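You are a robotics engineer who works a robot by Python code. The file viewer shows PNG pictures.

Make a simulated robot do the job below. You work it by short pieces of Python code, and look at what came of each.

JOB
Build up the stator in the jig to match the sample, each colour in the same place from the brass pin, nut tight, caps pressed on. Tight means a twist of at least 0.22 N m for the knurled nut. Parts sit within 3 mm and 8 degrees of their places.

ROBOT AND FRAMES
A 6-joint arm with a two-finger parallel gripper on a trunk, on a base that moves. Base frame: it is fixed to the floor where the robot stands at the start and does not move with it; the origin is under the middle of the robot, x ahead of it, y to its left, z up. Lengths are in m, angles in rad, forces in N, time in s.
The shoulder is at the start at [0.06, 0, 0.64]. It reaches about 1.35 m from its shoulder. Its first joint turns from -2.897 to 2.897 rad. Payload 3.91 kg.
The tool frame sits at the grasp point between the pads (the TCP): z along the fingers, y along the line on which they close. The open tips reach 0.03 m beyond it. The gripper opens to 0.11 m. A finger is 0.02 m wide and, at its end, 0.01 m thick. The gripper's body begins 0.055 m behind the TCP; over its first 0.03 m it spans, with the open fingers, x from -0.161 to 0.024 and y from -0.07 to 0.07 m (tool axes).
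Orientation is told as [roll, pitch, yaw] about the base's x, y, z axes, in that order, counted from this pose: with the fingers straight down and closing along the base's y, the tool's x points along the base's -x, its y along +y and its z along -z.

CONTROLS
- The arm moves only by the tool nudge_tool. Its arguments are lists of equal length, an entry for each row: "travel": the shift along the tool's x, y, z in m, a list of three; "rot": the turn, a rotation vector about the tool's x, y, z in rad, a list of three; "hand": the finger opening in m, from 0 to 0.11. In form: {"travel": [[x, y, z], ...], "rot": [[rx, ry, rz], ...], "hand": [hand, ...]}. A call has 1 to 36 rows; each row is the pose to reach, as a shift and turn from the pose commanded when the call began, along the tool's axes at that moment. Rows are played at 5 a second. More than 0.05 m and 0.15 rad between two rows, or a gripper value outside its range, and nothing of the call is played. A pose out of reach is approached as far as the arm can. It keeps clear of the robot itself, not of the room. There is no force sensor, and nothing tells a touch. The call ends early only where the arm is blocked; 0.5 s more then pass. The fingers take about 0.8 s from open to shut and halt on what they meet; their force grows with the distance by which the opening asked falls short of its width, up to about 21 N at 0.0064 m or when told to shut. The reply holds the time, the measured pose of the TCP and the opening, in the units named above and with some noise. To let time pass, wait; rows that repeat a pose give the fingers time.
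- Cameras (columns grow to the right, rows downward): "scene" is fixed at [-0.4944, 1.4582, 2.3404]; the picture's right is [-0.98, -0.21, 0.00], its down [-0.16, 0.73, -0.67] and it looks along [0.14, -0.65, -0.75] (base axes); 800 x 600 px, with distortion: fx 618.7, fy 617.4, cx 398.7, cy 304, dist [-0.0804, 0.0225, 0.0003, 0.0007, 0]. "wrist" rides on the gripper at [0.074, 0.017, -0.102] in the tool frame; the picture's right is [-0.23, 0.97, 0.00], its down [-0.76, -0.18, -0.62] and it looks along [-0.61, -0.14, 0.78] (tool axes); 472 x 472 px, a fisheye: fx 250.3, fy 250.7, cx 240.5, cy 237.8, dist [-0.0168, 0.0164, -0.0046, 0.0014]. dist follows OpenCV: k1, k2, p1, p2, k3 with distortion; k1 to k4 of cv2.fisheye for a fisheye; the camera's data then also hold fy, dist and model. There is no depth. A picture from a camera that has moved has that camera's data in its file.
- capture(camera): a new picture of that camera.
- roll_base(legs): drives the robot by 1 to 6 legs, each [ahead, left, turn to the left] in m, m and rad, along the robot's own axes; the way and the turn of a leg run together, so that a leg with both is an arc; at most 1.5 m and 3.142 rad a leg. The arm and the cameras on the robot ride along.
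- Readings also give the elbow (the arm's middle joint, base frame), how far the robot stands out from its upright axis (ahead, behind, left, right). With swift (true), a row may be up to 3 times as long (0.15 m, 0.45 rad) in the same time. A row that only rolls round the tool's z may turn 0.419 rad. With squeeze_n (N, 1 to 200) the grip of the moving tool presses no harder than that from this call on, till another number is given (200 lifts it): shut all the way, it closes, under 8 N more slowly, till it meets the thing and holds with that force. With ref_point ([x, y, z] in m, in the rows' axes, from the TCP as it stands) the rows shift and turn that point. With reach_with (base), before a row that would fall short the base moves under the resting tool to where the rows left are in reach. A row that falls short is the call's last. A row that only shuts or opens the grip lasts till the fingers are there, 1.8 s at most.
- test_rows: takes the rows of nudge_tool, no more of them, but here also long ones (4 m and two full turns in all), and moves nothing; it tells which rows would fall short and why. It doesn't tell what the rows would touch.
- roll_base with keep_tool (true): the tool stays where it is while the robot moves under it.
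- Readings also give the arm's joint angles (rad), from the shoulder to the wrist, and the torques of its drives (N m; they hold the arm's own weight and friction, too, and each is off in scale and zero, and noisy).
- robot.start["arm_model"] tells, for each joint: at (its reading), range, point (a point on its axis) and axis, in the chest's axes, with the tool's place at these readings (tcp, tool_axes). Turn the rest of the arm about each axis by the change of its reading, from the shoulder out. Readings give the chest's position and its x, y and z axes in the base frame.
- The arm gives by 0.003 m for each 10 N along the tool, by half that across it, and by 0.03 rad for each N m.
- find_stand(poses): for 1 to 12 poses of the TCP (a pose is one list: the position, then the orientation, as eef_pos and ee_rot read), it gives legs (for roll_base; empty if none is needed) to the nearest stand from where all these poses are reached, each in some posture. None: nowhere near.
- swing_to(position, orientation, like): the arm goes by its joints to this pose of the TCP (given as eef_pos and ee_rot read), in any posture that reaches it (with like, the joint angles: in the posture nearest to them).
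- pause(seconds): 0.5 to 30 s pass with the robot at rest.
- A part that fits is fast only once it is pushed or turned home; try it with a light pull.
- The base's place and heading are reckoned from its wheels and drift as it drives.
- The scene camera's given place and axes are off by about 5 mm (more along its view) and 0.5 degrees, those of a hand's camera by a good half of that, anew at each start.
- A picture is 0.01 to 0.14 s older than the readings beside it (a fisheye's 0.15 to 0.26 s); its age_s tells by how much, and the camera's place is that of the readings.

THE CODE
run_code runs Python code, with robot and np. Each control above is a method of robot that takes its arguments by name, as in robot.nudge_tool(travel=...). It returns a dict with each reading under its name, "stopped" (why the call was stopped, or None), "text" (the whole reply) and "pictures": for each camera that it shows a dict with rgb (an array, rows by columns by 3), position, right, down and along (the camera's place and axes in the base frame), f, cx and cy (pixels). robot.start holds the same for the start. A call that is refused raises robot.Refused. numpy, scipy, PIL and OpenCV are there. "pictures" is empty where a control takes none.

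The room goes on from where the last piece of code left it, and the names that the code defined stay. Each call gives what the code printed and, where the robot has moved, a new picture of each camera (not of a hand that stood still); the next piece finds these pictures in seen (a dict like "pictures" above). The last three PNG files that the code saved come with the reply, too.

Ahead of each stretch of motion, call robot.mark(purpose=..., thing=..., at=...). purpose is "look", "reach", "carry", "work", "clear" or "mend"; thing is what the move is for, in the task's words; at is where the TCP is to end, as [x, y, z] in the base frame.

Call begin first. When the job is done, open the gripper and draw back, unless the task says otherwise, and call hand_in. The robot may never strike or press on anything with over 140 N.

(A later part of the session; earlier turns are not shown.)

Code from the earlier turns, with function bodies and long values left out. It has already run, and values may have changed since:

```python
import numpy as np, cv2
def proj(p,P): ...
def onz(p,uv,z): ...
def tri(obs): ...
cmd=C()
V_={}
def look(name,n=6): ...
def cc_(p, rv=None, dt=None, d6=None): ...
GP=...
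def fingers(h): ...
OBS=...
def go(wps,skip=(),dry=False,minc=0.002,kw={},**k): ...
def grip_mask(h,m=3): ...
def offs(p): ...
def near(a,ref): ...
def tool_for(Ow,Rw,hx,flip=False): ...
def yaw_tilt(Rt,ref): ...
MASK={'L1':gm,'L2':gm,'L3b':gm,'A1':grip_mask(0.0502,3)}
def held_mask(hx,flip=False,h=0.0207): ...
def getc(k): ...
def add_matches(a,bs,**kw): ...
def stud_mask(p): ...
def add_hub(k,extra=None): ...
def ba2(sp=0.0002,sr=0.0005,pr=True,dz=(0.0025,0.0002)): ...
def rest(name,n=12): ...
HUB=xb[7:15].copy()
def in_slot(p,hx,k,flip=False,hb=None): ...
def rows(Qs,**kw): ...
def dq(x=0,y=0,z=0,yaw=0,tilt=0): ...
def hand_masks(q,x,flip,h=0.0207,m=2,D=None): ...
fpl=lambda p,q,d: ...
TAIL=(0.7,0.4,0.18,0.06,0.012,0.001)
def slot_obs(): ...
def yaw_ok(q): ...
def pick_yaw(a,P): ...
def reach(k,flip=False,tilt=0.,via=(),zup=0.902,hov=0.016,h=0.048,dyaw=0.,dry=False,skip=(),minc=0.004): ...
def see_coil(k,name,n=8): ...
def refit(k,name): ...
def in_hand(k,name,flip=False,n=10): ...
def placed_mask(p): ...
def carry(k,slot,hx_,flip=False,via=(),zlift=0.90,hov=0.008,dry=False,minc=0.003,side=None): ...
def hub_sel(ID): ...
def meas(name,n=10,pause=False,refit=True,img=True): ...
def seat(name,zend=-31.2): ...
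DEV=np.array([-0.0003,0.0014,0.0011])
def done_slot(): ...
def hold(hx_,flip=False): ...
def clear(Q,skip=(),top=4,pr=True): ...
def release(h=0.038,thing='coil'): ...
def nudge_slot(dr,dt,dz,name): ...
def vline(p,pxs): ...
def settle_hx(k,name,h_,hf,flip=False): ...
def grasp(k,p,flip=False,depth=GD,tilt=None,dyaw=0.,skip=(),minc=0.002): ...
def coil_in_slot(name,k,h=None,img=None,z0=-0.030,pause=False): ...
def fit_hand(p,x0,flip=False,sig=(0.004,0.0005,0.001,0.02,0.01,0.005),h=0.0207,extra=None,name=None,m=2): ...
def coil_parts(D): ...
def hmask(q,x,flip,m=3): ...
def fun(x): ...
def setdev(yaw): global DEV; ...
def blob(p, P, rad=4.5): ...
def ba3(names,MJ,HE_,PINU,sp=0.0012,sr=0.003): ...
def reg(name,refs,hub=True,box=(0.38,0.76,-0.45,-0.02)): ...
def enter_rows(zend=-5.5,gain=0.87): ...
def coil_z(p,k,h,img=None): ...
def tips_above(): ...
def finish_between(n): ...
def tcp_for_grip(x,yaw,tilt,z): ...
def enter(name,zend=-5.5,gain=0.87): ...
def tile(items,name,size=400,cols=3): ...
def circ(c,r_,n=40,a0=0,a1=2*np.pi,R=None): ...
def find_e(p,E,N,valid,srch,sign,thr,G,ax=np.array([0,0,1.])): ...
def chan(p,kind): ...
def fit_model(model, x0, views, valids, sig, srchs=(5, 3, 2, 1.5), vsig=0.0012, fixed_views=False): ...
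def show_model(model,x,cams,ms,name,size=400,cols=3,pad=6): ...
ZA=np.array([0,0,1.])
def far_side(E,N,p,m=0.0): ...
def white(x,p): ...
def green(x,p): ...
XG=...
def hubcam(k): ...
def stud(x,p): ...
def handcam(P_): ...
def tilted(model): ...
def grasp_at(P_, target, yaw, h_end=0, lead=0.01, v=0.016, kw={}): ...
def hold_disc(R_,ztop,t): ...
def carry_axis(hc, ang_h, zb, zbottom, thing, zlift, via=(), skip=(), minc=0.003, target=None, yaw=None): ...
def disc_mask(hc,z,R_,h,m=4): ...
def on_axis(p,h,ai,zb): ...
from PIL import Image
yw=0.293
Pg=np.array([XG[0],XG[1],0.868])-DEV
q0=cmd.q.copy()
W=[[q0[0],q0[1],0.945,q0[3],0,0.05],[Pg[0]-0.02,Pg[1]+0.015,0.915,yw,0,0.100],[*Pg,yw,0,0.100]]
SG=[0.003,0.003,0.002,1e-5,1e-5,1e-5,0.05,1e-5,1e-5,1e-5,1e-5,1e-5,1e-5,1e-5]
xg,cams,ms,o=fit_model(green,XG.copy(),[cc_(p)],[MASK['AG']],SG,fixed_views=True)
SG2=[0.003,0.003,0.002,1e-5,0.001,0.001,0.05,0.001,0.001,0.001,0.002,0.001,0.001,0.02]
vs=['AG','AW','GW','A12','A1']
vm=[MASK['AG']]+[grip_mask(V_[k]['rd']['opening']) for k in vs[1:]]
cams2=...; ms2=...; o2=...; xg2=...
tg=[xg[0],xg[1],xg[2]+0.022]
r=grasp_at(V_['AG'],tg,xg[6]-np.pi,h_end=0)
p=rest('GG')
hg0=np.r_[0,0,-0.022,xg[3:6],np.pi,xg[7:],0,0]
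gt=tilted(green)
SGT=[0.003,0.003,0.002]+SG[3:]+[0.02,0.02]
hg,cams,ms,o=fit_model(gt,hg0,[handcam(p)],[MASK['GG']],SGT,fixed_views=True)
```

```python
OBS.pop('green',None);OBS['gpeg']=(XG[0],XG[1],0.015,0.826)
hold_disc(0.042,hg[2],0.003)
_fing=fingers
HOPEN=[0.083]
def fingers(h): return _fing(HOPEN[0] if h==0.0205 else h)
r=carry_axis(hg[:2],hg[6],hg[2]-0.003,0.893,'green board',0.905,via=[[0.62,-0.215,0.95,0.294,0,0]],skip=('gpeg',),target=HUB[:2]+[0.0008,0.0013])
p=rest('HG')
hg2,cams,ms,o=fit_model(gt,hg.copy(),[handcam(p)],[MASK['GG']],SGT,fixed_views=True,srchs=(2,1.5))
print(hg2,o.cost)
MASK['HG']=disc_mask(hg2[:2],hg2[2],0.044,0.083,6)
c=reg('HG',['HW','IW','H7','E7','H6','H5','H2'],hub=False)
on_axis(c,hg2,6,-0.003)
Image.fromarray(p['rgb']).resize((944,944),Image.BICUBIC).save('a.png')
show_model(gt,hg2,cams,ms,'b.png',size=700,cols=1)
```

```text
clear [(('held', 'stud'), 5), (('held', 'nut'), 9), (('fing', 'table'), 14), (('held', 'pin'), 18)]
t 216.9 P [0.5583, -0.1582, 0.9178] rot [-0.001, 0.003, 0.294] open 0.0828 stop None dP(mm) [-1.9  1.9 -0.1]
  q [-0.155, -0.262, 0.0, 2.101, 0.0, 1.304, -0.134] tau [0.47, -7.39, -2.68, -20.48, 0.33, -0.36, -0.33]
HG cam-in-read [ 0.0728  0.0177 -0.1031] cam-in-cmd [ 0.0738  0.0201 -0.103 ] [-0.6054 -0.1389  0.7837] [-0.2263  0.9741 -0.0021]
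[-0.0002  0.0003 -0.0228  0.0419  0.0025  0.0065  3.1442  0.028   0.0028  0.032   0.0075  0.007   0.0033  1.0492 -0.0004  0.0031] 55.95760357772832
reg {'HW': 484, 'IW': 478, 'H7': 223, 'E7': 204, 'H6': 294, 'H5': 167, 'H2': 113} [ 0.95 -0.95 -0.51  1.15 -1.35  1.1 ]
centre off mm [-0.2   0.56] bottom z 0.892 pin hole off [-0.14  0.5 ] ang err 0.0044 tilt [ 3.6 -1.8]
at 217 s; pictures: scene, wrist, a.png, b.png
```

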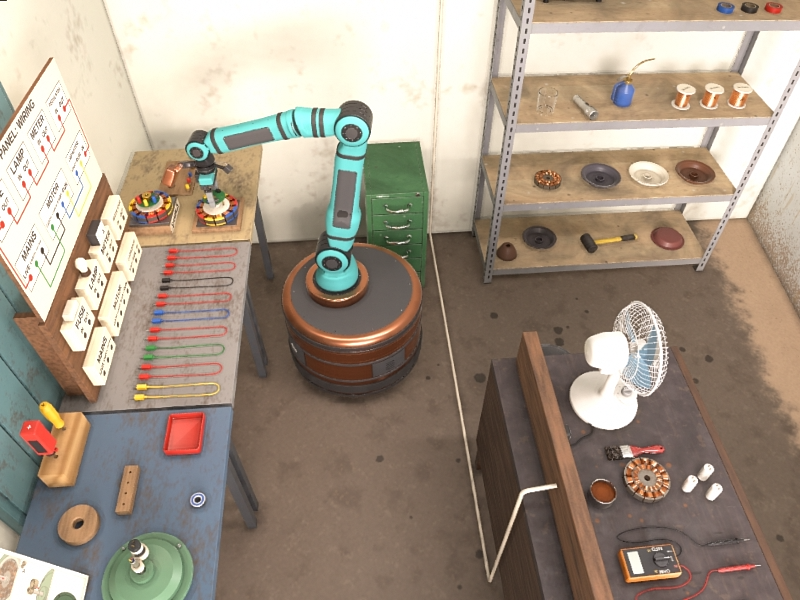

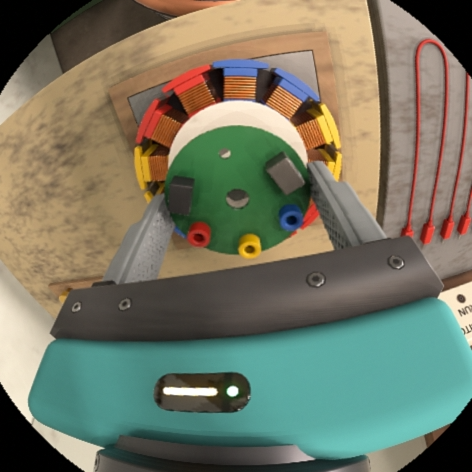

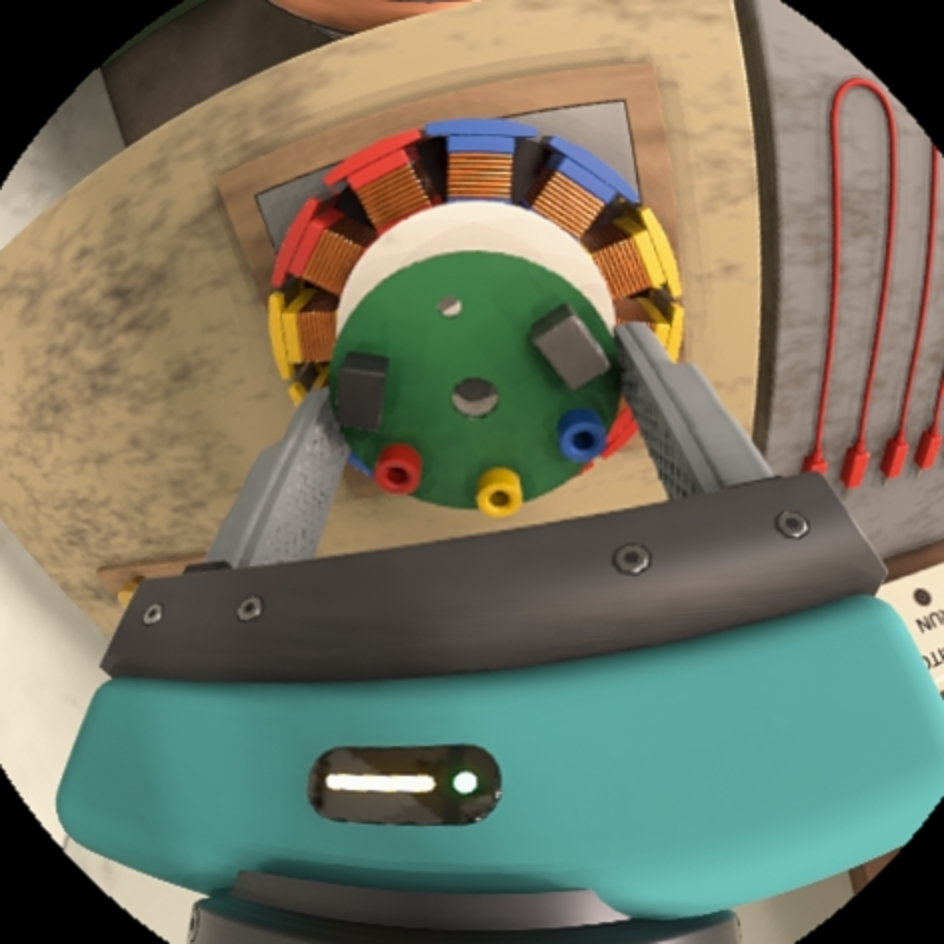

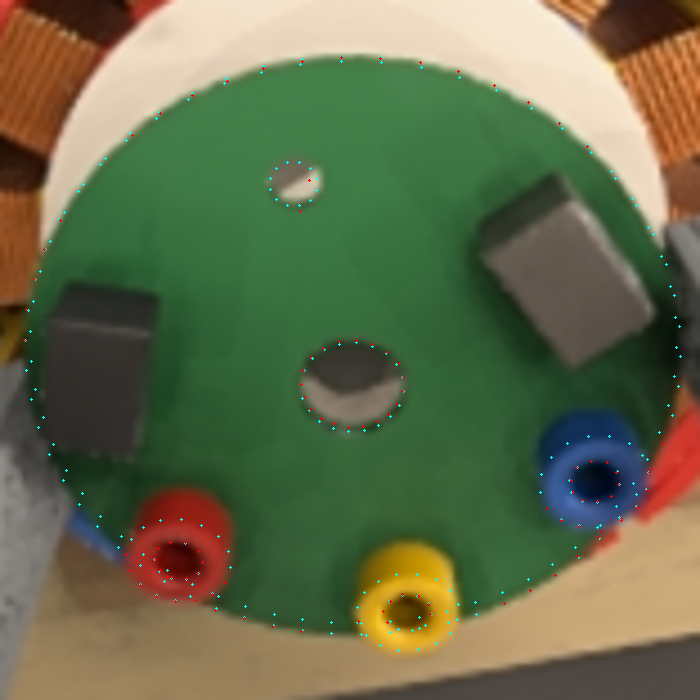

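```python
q0=cmd.q.copy()
robot.mark(purpose='carry',thing='green board',at=(q0[:3]+[0,-0.0004,-0.0262]).tolist())
r=rows([q0+dq(0.0001,-0.0004,-z,yaw=-0.002) for z in (0.002,0.005,0.009,0.013,0.017,0.021,0.024,0.0256,0.0262)])
p=look('JG',12)
hg3,cams,ms,o=fit_model(gt,hg2.copy(),[handcam(p)],[MASK['GG']],SGT,fixed_views=True,srchs=(3,2,1.5))
print(hg3,o.cost)
MASK['JG']=MASK['HG']
c=reg('JG',['HW','IW','JW','H7','E7','H6','H5','H2'],hub=False)
on_axis(c,hg3,6,-0.003)
Image.fromarray(p['rgb']).resize((944,944),Image.BICUBIC).save('a.png')
```

```text
t 219.5 P [0.5587, -0.1584, 0.8924] rot [-0.001, 0.003, 0.294] open 0.0828 stop None dP(mm) [-1.6  2.1  0.7]
  q [-0.154, -0.251, 0.0, 2.142, 0.0, 1.253, -0.136] tau [0.09, -6.8, -2.12, -20.95, 0.25, -0.31, -0.24]
JG cam-in-read [ 0.0728  0.016  -0.1017] cam-in-cmd [ 0.0735  0.0184 -0.1026] [-0.6056 -0.1391  0.7835] [-0.2237  0.9747  0.0001]
[-0.0002  0.0003 -0.023   0.0419  0.0025  0.0065  3.1478  0.028   0.0028  0.032   0.0075  0.007   0.0033  1.0492  0.01   -0.0091] 56.0710004300397
reg {'HW': 425, 'IW': 425, 'JW': 390, 'H7': 196, 'E7': 177, 'H6': 266, 'H5': 149, 'H2': 97} [ 0.73  0.4   1.78  3.97 -1.64  0.67]
centre off mm [ 0.54 -0.01] bottom z 0.8676 pin hole off [ 0.63 -0.17] ang err 0.0081 tilt [ -5.7 -15.9]
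at 220 s; pictures: scene, wrist, a.png
```

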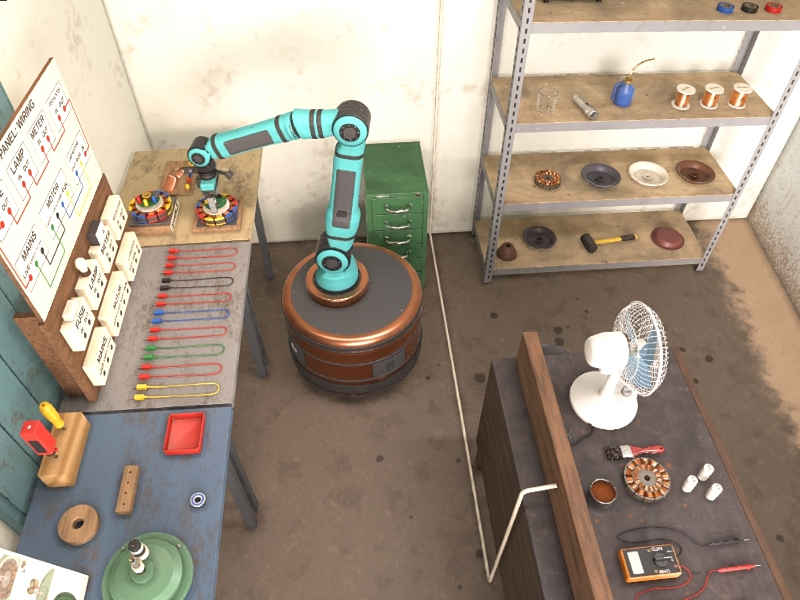

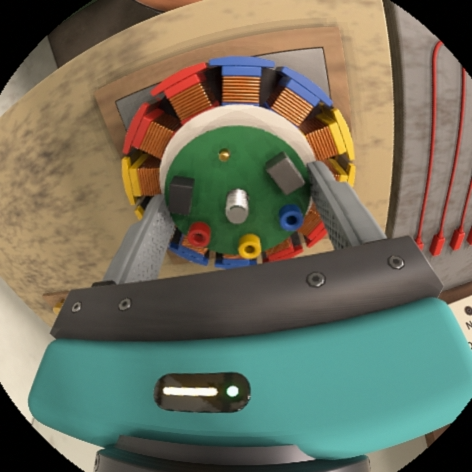

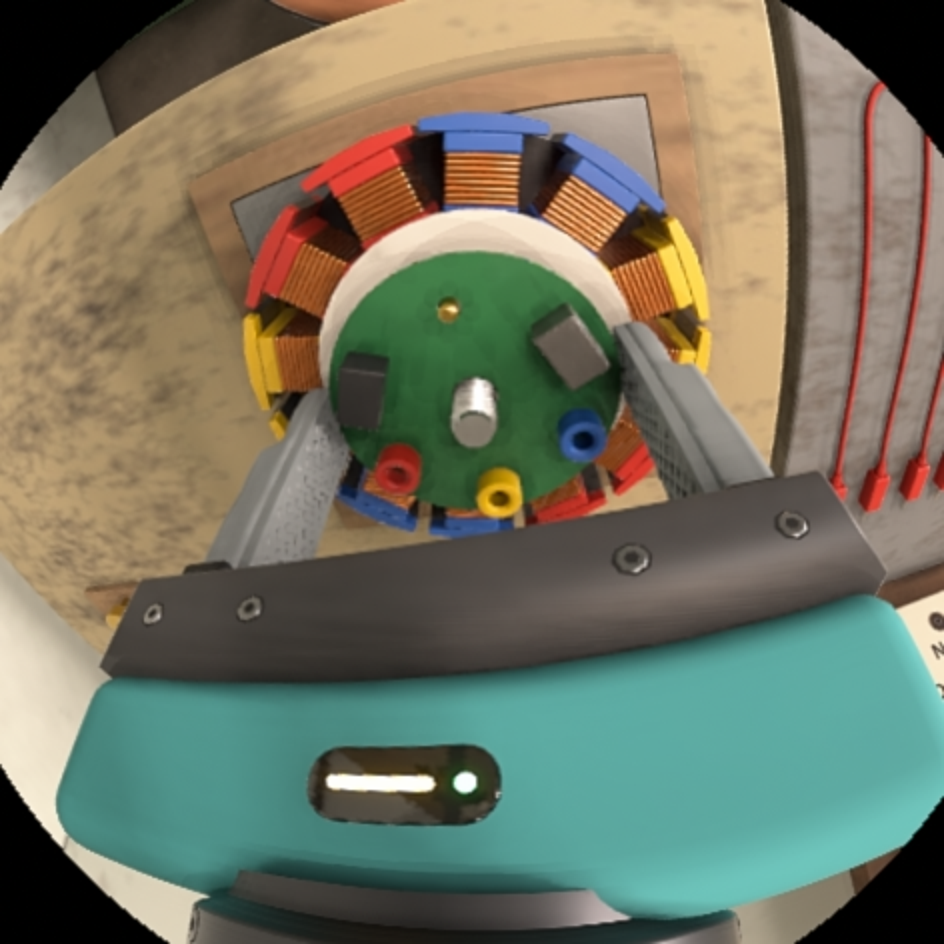

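```python
NP=np.array([0.790,-0.420,0.822])
good=[]
for k,P in V_.items():
    if 'cP' not in P: continue
    c=getc(k);d=NP-c['position'];dist=np.linalg.norm(d)
    if d@c['along']/dist<0.45: continue
    u=proj(c,NP)[0]
    if not(10<u[0]<462 and 10<u[1]<462): continue
    m=grip_mask(max(P['rd']['opening'],0.02))
    if m[int(u[1]),int(u[0])]: good.append((round(dist,3),k,np.round(u),round(np.degrees(np.arcsin(-d[2]/dist)))))
good.sort(key=lambda t:t[0]);print(good)
tile([(g[1],NP,0.028) for g in good[:12]],'a.png',size=330,cols=4)
```

```text
[(np.float64(0.123), 'GG', array([205.,  75.]), 82), (np.float64(0.146), 'AG', array([208.,  76.]), 83), (np.float64(0.156), 'G12', array([105., 152.]), 55), (np.float64(0.176), 'A12', array([121., 137.]), 60), (np.float64(0.187), 'GW', array([ 45., 145.]), 45), (np.float64(0.209), 'AW', array([ 66., 133.]), 50), (np.float64(0.216), 'A8', array([377., 221.]), 45), (np.float64(0.249), 'A1', array([416., 209.]), 41), (np.float64(0.255), 'A2', array([ 24., 179.]), 37), (np.float64(0.259), 'G6', array([ 38., 259.]), 29), (np.float64(0.275), 'A6', array([ 52., 241.]), 34), (np.float64(0.381), 'L1', array([202., 254.]), 46), (np.float64(0.39), 'L3', array([ 15., 126.]), 41), (np.float64(0.39), 'L3b', array([ 15., 126.]), 41), (np.float64(0.426), 'L2', array([ 71., 267.]), 32)]
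at 220 s; pictures: a.png
```

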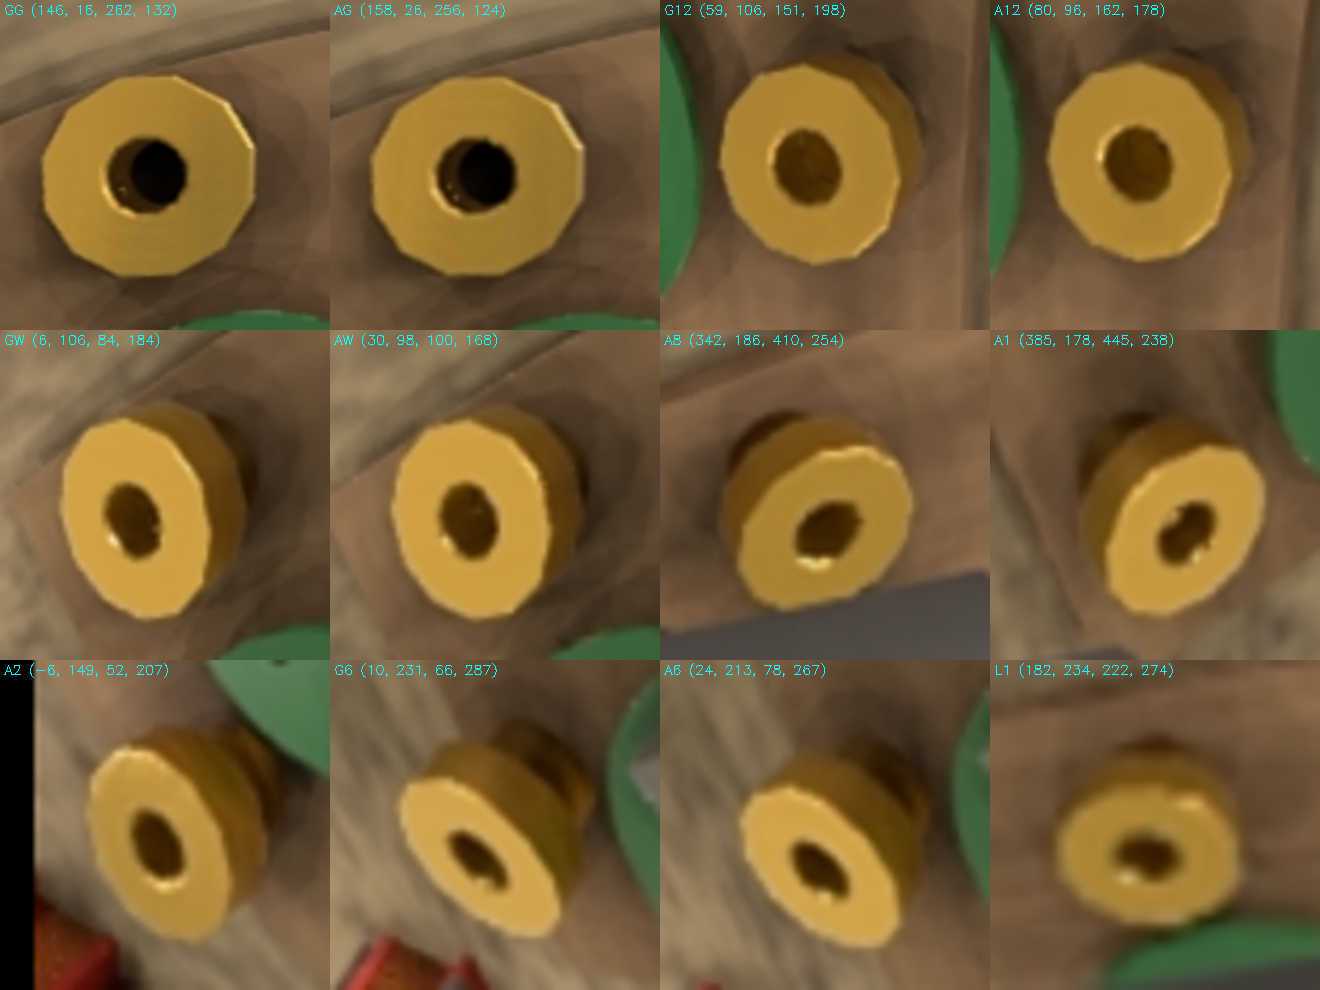

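```python
def poly(c,A,th,n=12,k=3):
    E=[];N=[]
    for i in range(n):
        a=th+2*np.pi*i/n;nn=np.array([np.cos(a),np.sin(a),0]);tt=np.array([-nn[1],nn[0],0])
        for s in np.linspace(-0.7,0.7,k): E.append(np.array(c)+A*nn+s*A*np.tan(np.pi/n)*tt);N.append(nn)
    return np.array(E),np.array(N)
def nut(x,p):
    cx,cy,z1,A,th,t,Rh=x;out=[]
    E,N=poly((cx,cy,z1),A,th);out.append((E,N,'Y',-1,10,far_side(E,N,p,0.0),1,9,ZA))
    out.append((E,N,'L',-1,10,~far_side(E,N,p,-0.25),0.7,3,ZA))
    E,N=poly((cx,cy,z1-t),A,th);out.append((E,N,'Y',-1,6,~far_side(E,N,p,-0.25),0.6,4,ZA))
    E,N=circ((cx,cy,z1),Rh,18);out.append((E,N,'L',1,15,np.ones(18,bool),0.7,4,ZA))
    return out
vs=['GG','AG','G12','A12','GW','AW','A8','A1','A2','G6','A6']
vm=[grip_mask(V_[k]['rd']['opening']) for k in vs]
print(tri([(cc_(V_['GG']),(198,77.5)),(cc_(V_['AG']),(201.5,78)),(cc_(V_['G12']),(100,152.5)),(cc_(V_['GW']),(37.3,151)),(cc_(V_['A1']),(420.5,215))]))
X0,_=tri([(cc_(V_['GG']),(198,77.5)),(cc_(V_['AG']),(201.5,78)),(cc_(V_['G12']),(100,152.5)),(cc_(V_['GW']),(37.3,151)),(cc_(V_['A1']),(420.5,215))])
best=None
for th in (0.03,0.16,0.29,0.42):
    xn,cams,ms,o=fit_model(nut,np.r_[X0,0.0175,th,0.010,0.0063],[cc_(V_[k]) for k in vs[:2]],vm[:2],[0.003,0.003,0.001,0.002,0.2,1e-5,0.001])
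    print(xn,o.cost)
    if best is None or o.cost<best[0]:best=(o.cost,xn)
xn,cams,ms,o=fit_model(nut,best[1],[cc_(V_[k]) for k in vs],vm,[0.003,0.003,0.003,0.002,0.2,0.003,0.001])
print(xn,o.cost,np.round(o.x[7:].reshape(-1,3)*1000,1))
XN=xn.copy();NC=dict(zip(vs,cams))
def nutshow(x,p):
    o=nut(x[:7],p);E,N=circ((x[0],x[1],x[2]-x[8]),x[7],24);return o+[(E,N)]
show_model(nutshow,np.r_[xn,0.011,0.022],cams,ms,'a.png',size=340,cols=4)
```

```text
(array([ 0.7912, -0.4223,  0.8289]), [array([-0.3,  0.2]), array([0.4, 0.2]), array([-1.3,  0.1]), array([0.1, 0.1]), array([-1. ,  0.4])])
[ 0.7911 -0.4227  0.8288  0.0165  0.0285  0.01    0.0062] 13.761459478156356
[ 0.7911 -0.4227  0.8288  0.0165  0.0295  0.01    0.0062] 13.819456077823924
[ 0.7911 -0.4227  0.8288  0.0163  0.3443  0.01    0.0062] 75.4308777116198
[ 0.7911 -0.4227  0.8288  0.0165  0.5516  0.01    0.0062] 13.978336843978608
[ 0.7913 -0.4224  0.8285  0.0164  0.0299  0.0092  0.0062] 128.50116575976824 [[ 0.1  0.2 -0.6]
 [ 0.2  0.4 -0.9]
 [ 0.5  0.4 -0.8]
 [-0.2 -0.2 -0.1]
 [ 0.3  0.5 -0.2]
 [-0.3  0.   0.1]
 [-0.5  0.8  0.4]
 [-1.  -0.6 -0.1]
 [-0.8 -2.   0.9]
 [ 2.1 -0.4  0.9]
 [ 0.2 -0.   0.4]]
at 220 s; pictures: a.png
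```

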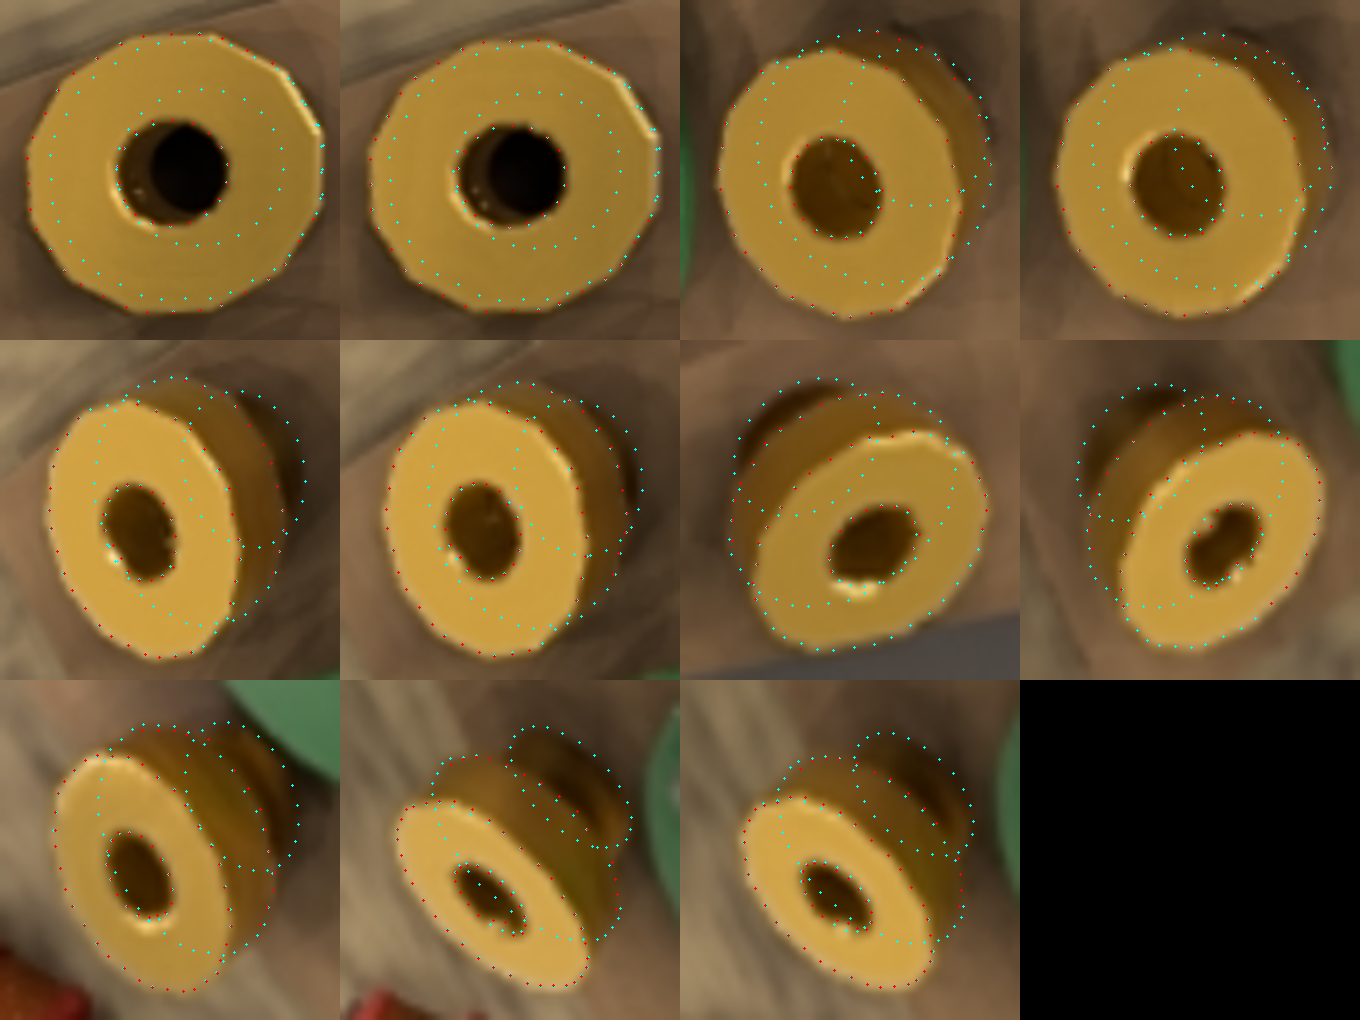

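```python
def conn(x,p):
    # box on the board: centre cx,cy, z0 (board top), h, half a, half b, angle
    cx,cy,z0,h,a,b,an=x;e1=np.array([np.cos(an),np.sin(an),0]);e2=np.array([-e1[1],e1[0],0]);c=np.array([cx,cy,z0]);out=[]
    for n_,t_,d,l in((e1,e2,a,b),(-e1,e2,a,b),(e2,e1,b,a),(-e2,e1,b,a)):
        s=np.linspace(-0.75,0.75,6)[:,None];E=c+n_*d+s*l*t_;N=np.tile(n_,(6,1));f=far_side(E,N,p)
        out.append((E+[0,0,h],N,'G',1,6,f,1,9,ZA));out.append((E,N,'G',1,6,~f,1,9,ZA))
    return out
gv=dict(zip(['AG','AW','GW','A12','A1'],cams2))
tile([(k,(0.858,-0.4005,0.825),0.045) for k in ('AG','GG','AW','A12')],'a.png',size=650,cols=2)
# first guess from the top faces
for nm,uv in(('grey',(278.5,160.5)),('black',(187,181))):
    print(nm,onz(gv['AG'],np.array([uv]),0.8214+0.009))
res={}
for nm,uv in(('grey',(278.5,160.5)),('black',(187,181))):
    c=onz(gv['AG'],np.array([uv]),0.8304)[0];an=np.arctan2(c[1]-xg2[1],c[0]-xg2[0])
    ks=['AG','AW','GW','A12']
    xc,cams,ms,o=fit_model(conn,np.r_[c[:2],xg2[2],0.009,0.005,0.008,an],[gv[k] for k in ks],[grip_mask(V_[k]['rd']['opening']) for k in ks],[0.003,0.003,1e-5,0.004,0.003,0.003,0.3],fixed_views=True,srchs=(4,3,2,1.5))
    print(nm,xc,o.cost,'r',np.hypot(xc[0]-xg2[0],xc[1]-xg2[1]),'ang from pin',np.degrees(near(an-xg2[6],0)));res[nm]=xc
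    show_model(conn,xc,cams,ms,nm+'.png',size=330,cols=4)
```

```text
grey [[ 0.8365 -0.3771  0.8304]]
black [[ 0.853  -0.4305  0.8304]]
grey [ 0.8373 -0.3776  0.8214  0.0104  0.006   0.009   2.3071] 33.19553723234544 r 0.03057561217186291 ang from pin -65.08529130790706
black [ 0.8531 -0.4312  0.8214  0.011   0.0056  0.0085 -1.7127] 16.88108106135907 r 0.030947191583221574 ang from pin 64.54670786899068
at 220 s; pictures: a.png, grey.png, black.png
```

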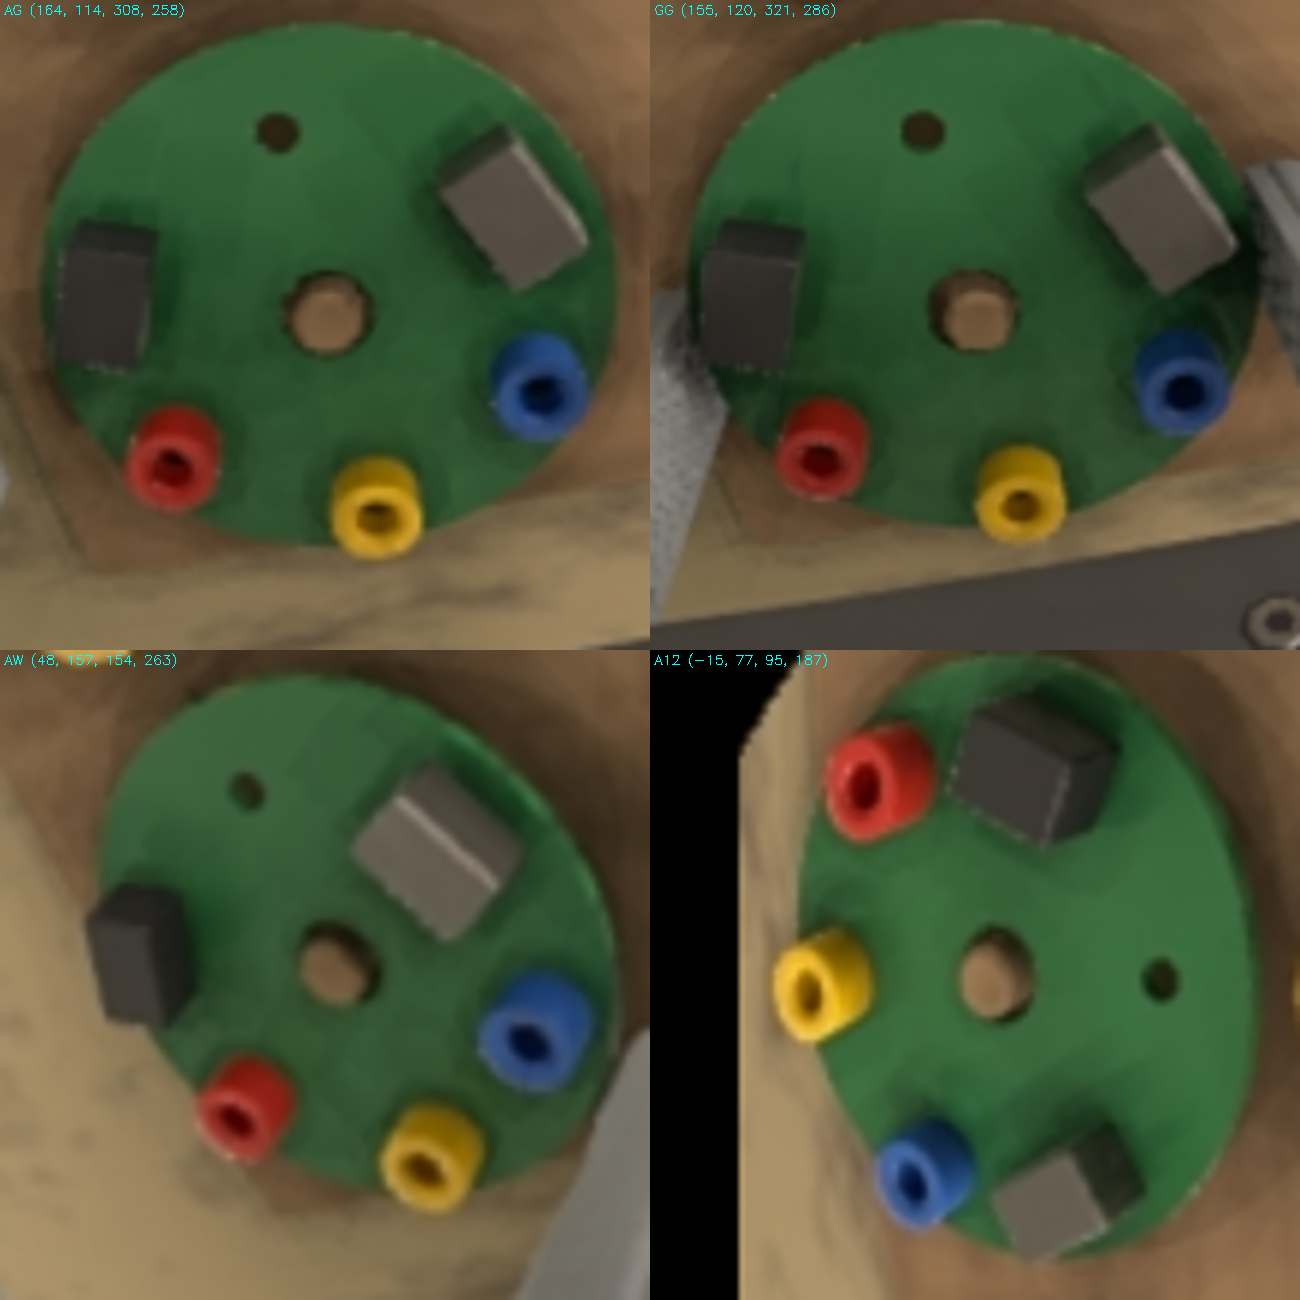

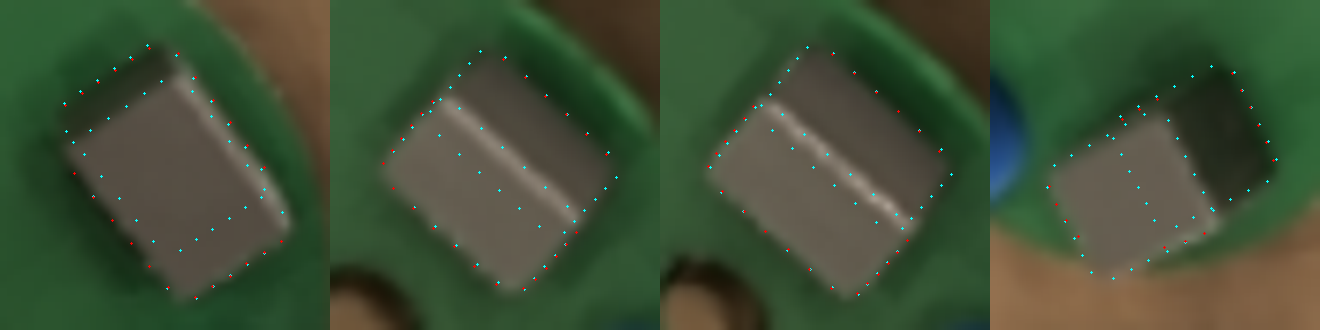

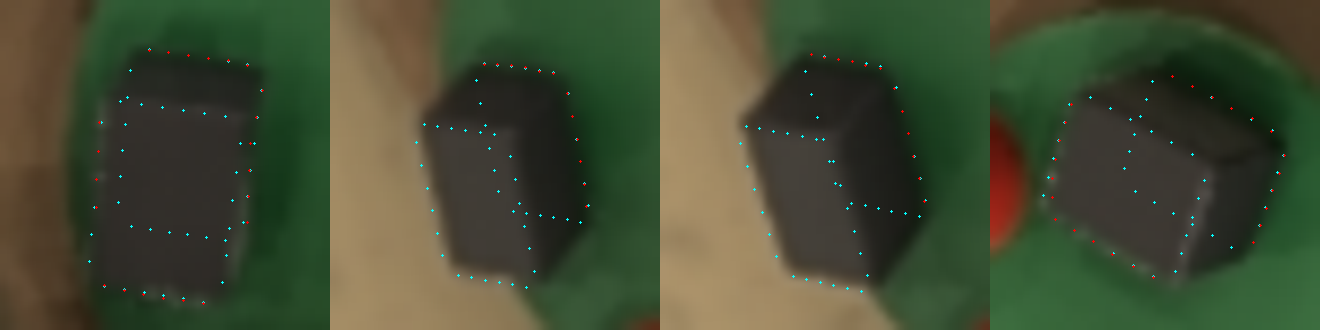

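```python
q0=cmd.q.copy()
r=rows([q0+dq(0,0,-0.0012),q0+dq(0,0,-0.0016)])
r=release(0.093,'green board')
OBS['board']=(HUB[0],HUB[1],0.042,0.8805)
OBS['nut']=(XN[0],XN[1],0.017,0.829)
yw=XN[4]+np.radians(120);setdev(yw)
Pg=np.array([XN[0],XN[1],XN[2]+0.022+0.022])-DEV
q0=cmd.q.copy()
W=[[q0[0],q0[1],0.945,q0[3],0,0.093],[Pg[0]-0.012,Pg[1]+0.012,0.915,yw-0.08,0,0.05],[*Pg,yw,0,0.048]]
robot.mark(purpose='reach',thing='knurled nut',at=[XN[0],XN[1],XN[2]+0.022])
r=go(W,tail=TAIL,skip=('white','board'))
p=rest('AN')
MASK['AN']=grip_mask(0.048)
SN=[0.003,0.003,0.002,1e-5,0.1,1e-5,1e-5]
xn,cams,ms,o=fit_model(nut,XN.copy(),[cc_(p)],[MASK['AN']],SN,fixed_views=True)
print(xn,o.cost,offs(p))
Image.fromarray(p['rgb']).resize((944,944),Image.BICUBIC).save('a.png')
show_model(nut,xn,cams,ms,'b.png',size=500,cols=1)
```

```text
t 220.2 P [0.5593, -0.1596, 0.8908] rot [0.001, 0.003, 0.294] open 0.0828 stop None dP(mm) [-1.   0.9  0.7]
  q [-0.154, -0.251, 0.0, 2.142, 0.002, 1.251, -0.138] tau [-0.34, -7.22, -1.58, -19.08, 0.26, -0.25, -0.12]
t 220.8 P [0.56, -0.1588, 0.888] rot [0.001, 0.003, 0.294] open 0.093 stop None dP(mm) [-0.3  1.7 -2.1]
  q [-0.152, -0.251, 0.0, 2.145, 0.002, 1.25, -0.138] tau [-0.2, -8.54, -1.01, -21.03, 0.25, -0.37, -0.08]
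clear [(('fing', 'hub'), 9), (('fing', 'slot9'), 9), (('fing', 'slot3'), 9), (('fing', 'slot10'), 9)]
t 225.8 P [0.7919, -0.4226, 0.8725] rot [0.005, -0.002, 2.124] open 0.0483 stop None dP(mm) [-0.1  2.8  0.6]
  q [0.293, 0.182, 0.0, 1.719, -0.002, 1.241, -2.414] tau [-0.08, -33.95, -1.72, -20.21, 0.31, 0.02, -0.06]
AN cam-in-read [ 0.075   0.019  -0.1024] cam-in-cmd [ 0.0725  0.0171 -0.1026] [-0.6097 -0.137   0.7807] [-0.2268  0.9739 -0.0063]
[ 0.7906 -0.4232  0.8275  0.0164  0.0207  0.0092  0.0062] 27.04803476710362 (array([-0.0014,  0.0019,  0.0004]), array([ 0.0006,  0.0068, -0.0006]))
at 226 s; pictures: scene, wrist, a.png, b.png
```

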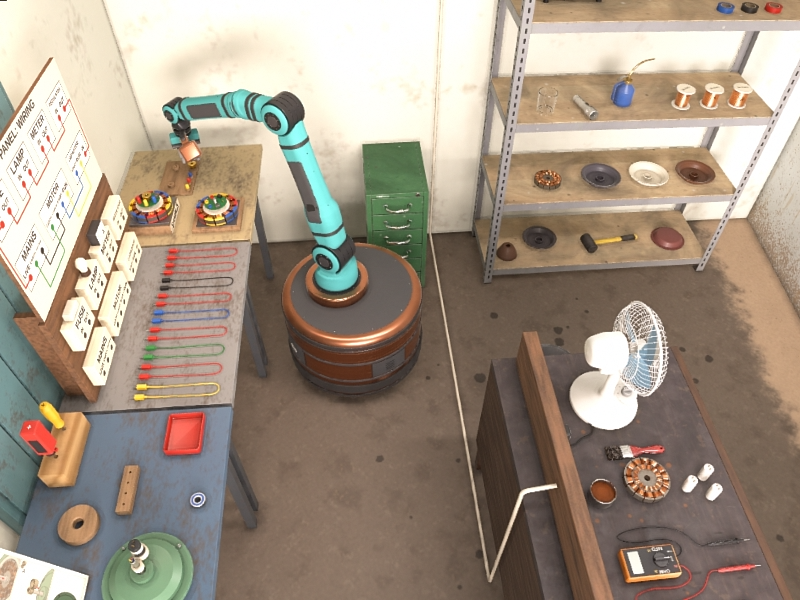

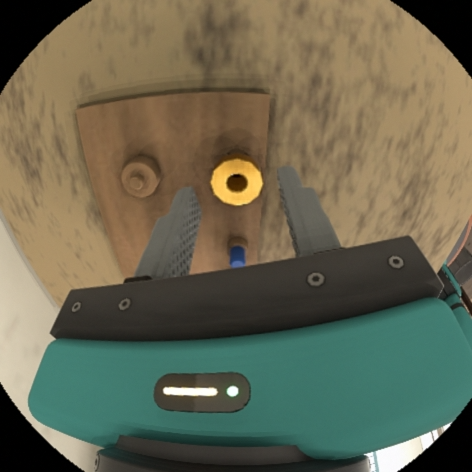

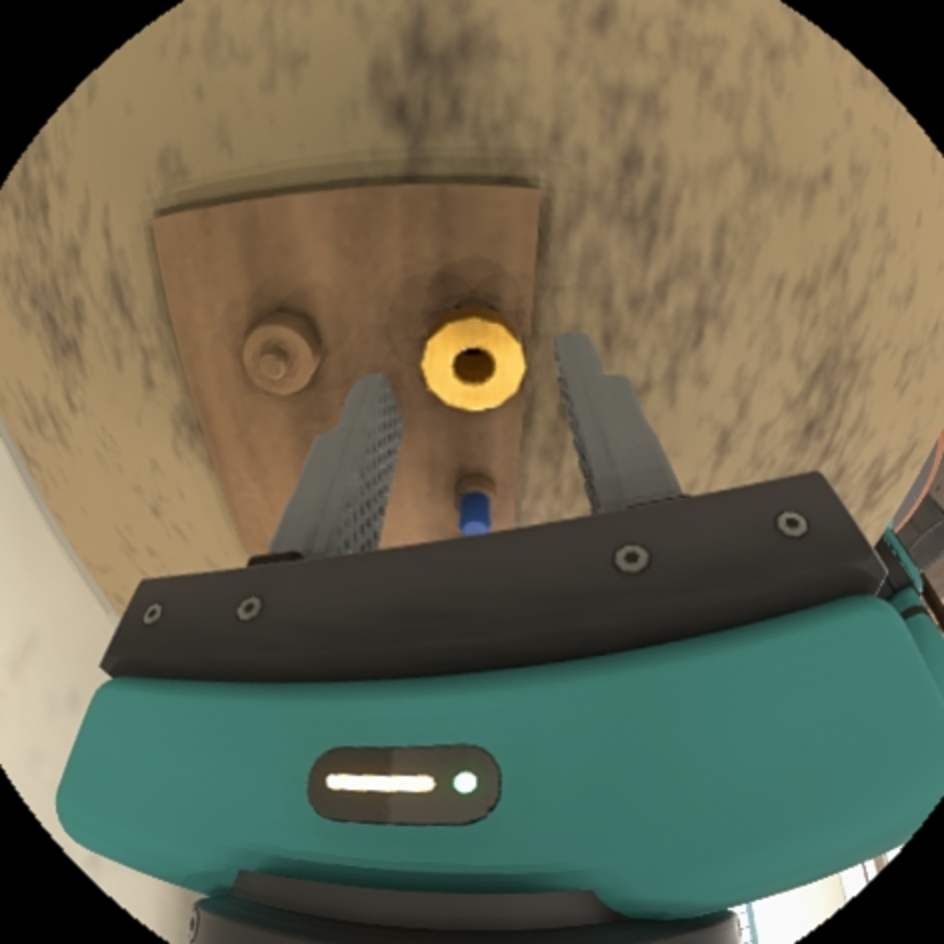

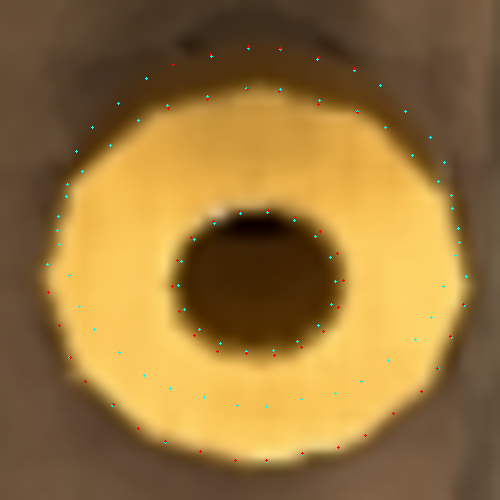

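```python
x0=XN.copy();x0[2]=0.8283
xn2,cams,ms,o=fit_model(nut,x0,[cc_(V_['AN'])],[MASK['AN']],[0.003,0.003,0.0003,0.0005,0.1,1e-5,0.0005],fixed_views=True)
print(xn2,o.cost)
tg=[xn2[0],xn2[1],xn2[2]+0.022]
robot.mark(purpose='reach',thing='knurled nut',at=tg)
r=grasp_at(V_['AN'],tg,0.027+np.radians(120),h_end=0)
p=rest('GN')
MASK['GN']=grip_mask(r['opening'],1)
nt=tilted(nut);SNT=[0.003,0.003,0.002,1e-5,0.05,1e-5,0.0003,0.01,0.01]
hn,cams,ms,o=fit_model(nt,np.r_[0,0.0004,-0.022,XN[3],0,XN[5:7],0,0],[handcam(p)],[MASK['GN']],SNT,fixed_views=True)
print(hn,o.cost)
Image.fromarray(p['rgb']).resize((944,944),Image.BICUBIC).save('a.png')
show_model(nt,hn,cams,ms,'b.png',size=500,cols=1)
```

```text
[ 0.7907 -0.4235  0.8283  0.0162  0.0234  0.0092  0.0067] 6.822124317430073
t 228.2 P [0.7915, -0.4235, 0.8494] rot [0.002, -0.002, 2.124] open 0.0325 stop None dP(mm) [-1.   1.6 -0.5]
  q [0.293, 0.19, 0.0, 1.751, 0.002, 1.197, -2.416] tau [-0.11, -32.52, -1.74, -19.38, 0.56, 0.15, -0.26]
GN cam-in-read [ 0.0733  0.0162 -0.1044] cam-in-cmd [ 0.0717  0.0159 -0.1038] [-0.6081 -0.1403  0.7813] [-0.225   0.9744 -0.0001]
[-0.0005  0.0006 -0.0211  0.0164 -0.0013  0.0092  0.0067 -0.003   0.0323] 13.157893980856244
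at 229 s; pictures: scene, wrist, a.png, b.png
```

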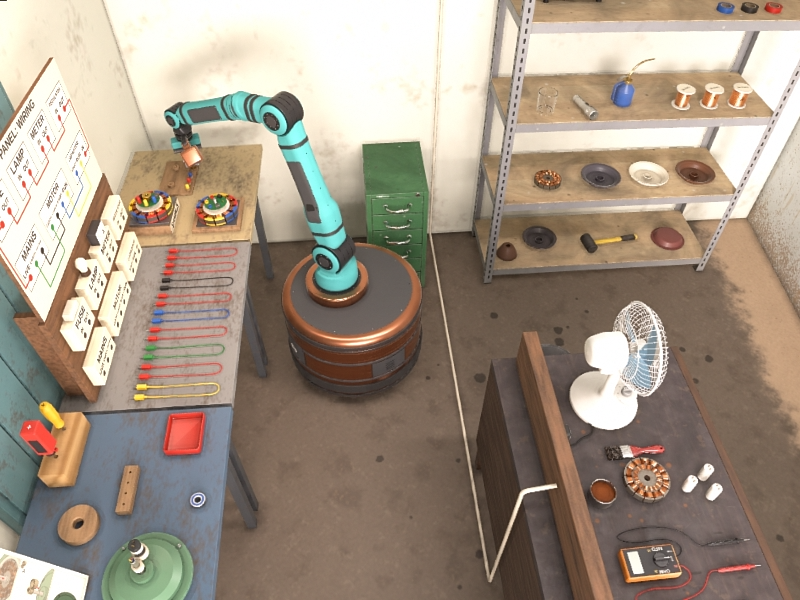

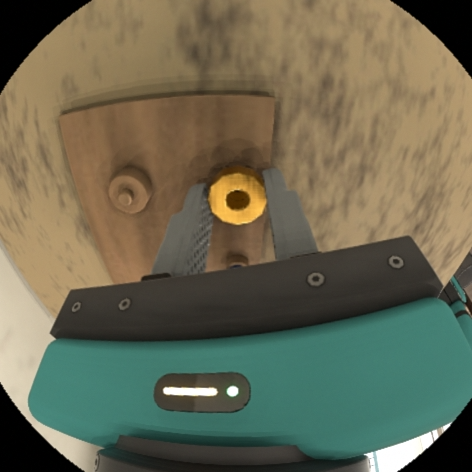

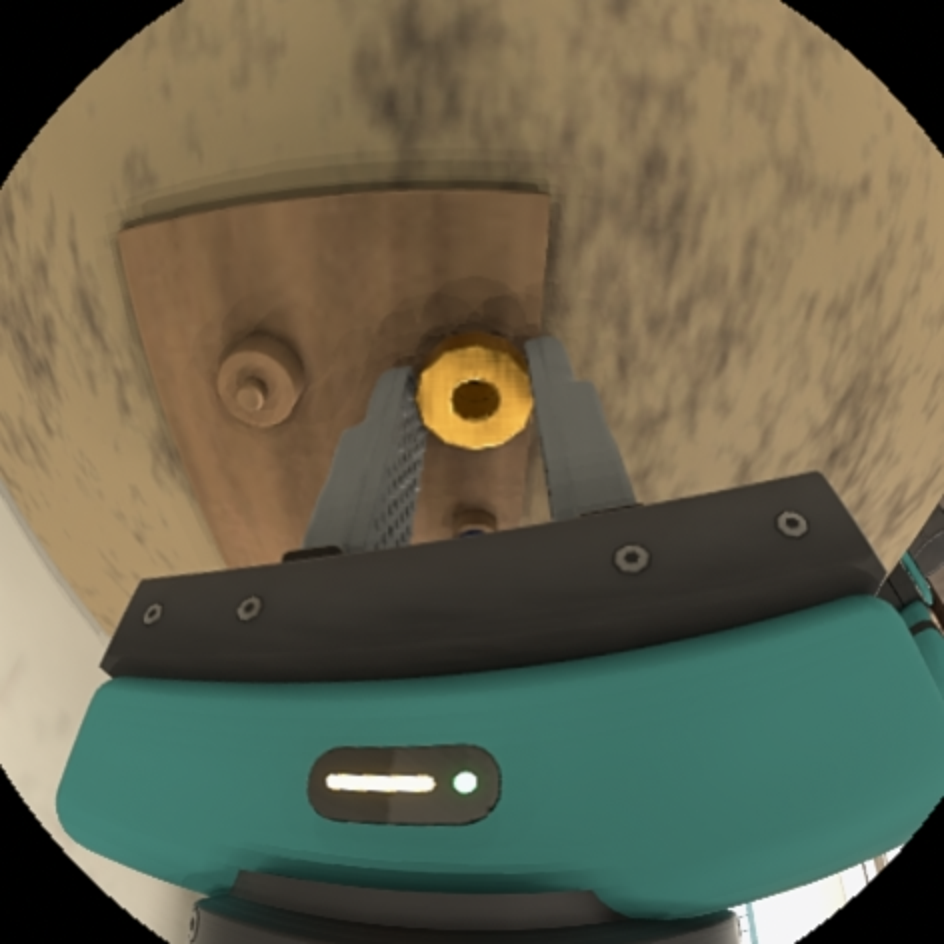

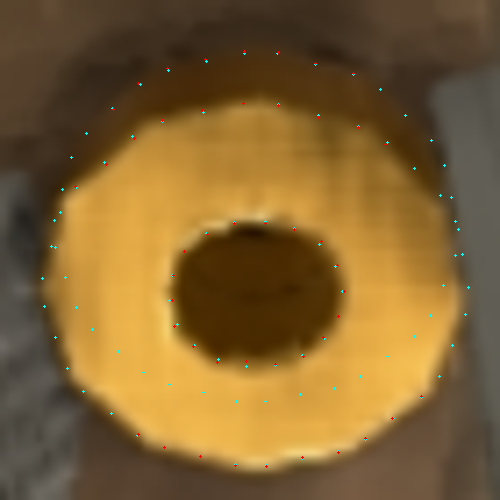

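```python
SNF=[0.003,0.003,0.0005,0.0005,0.05,1e-5,0.0005,1e-4,1e-4]
hn,cams,ms,o=fit_model(nt,np.r_[0,0.0004,-0.0222,XN[3],0,XN[5:7],0,0],[handcam(V_['GN'])],[MASK['GN']],SNF,fixed_views=True)
print(hn,o.cost)
OBS.pop('nut');HOPEN[0]=0.033
E1,_=circ((0,0,-0.044),0.011,12);E2,_=circ((0,0,-0.032),0.017,12);GP['held']=np.vstack([E1,E2,[[0,0,-0.044]]])
r=carry_axis(hn[:2],0,-0.044,0.893,'knurled nut',0.905,via=[[0.60,-0.205,0.965,2.9,0,0]],target=HUB[:2]+[0.0004,0.0005],yaw=3.0)
p=rest('HN')
hn2,cams,ms,o=fit_model(nt,hn.copy(),[handcam(p)],[MASK['GN']],SNF,fixed_views=True,srchs=(2,1.5))
print(hn2,o.cost)
Image.fromarray(p['rgb']).resize((944,944),Image.BICUBIC).save('a.png')
show_model(nt,hn2,cams,ms,'b.png',size=600,cols=1,pad=25)
```

```text
[-0.0001  0.0005 -0.022   0.0163 -0.0073  0.0092  0.0067 -0.      0.    ] 14.375536256366827
clear [(('fing', 'table'), 21), (('fing', 'stud'), 21), (('fing', 'board'), 27), (('fing', 'gpeg'), 28)]
t 232.5 P [0.5614, -0.1586, 0.9384] rot [0.003, 0.002, 2.999] open 0.0325 stop None dP(mm) [-0.6  2.   2. ]
  q [-0.155, -0.265, 0.0, 2.068, -0.003, 1.335, -2.84] tau [0.43, -7.25, -2.08, -21.09, 0.25, 0.01, -0.19]
HN cam-in-read [ 0.0747  0.0172 -0.1017] cam-in-cmd [ 0.0735  0.0153 -0.1034] [-0.6042 -0.1405  0.7844] [-0.2287  0.9735 -0.0017]
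[-0.0002 -0.0002 -0.0219  0.0164  0.012   0.0092  0.0066 -0.      0.    ] 12.843204905935208
at 233 s; pictures: scene, wrist, a.png, b.png
```

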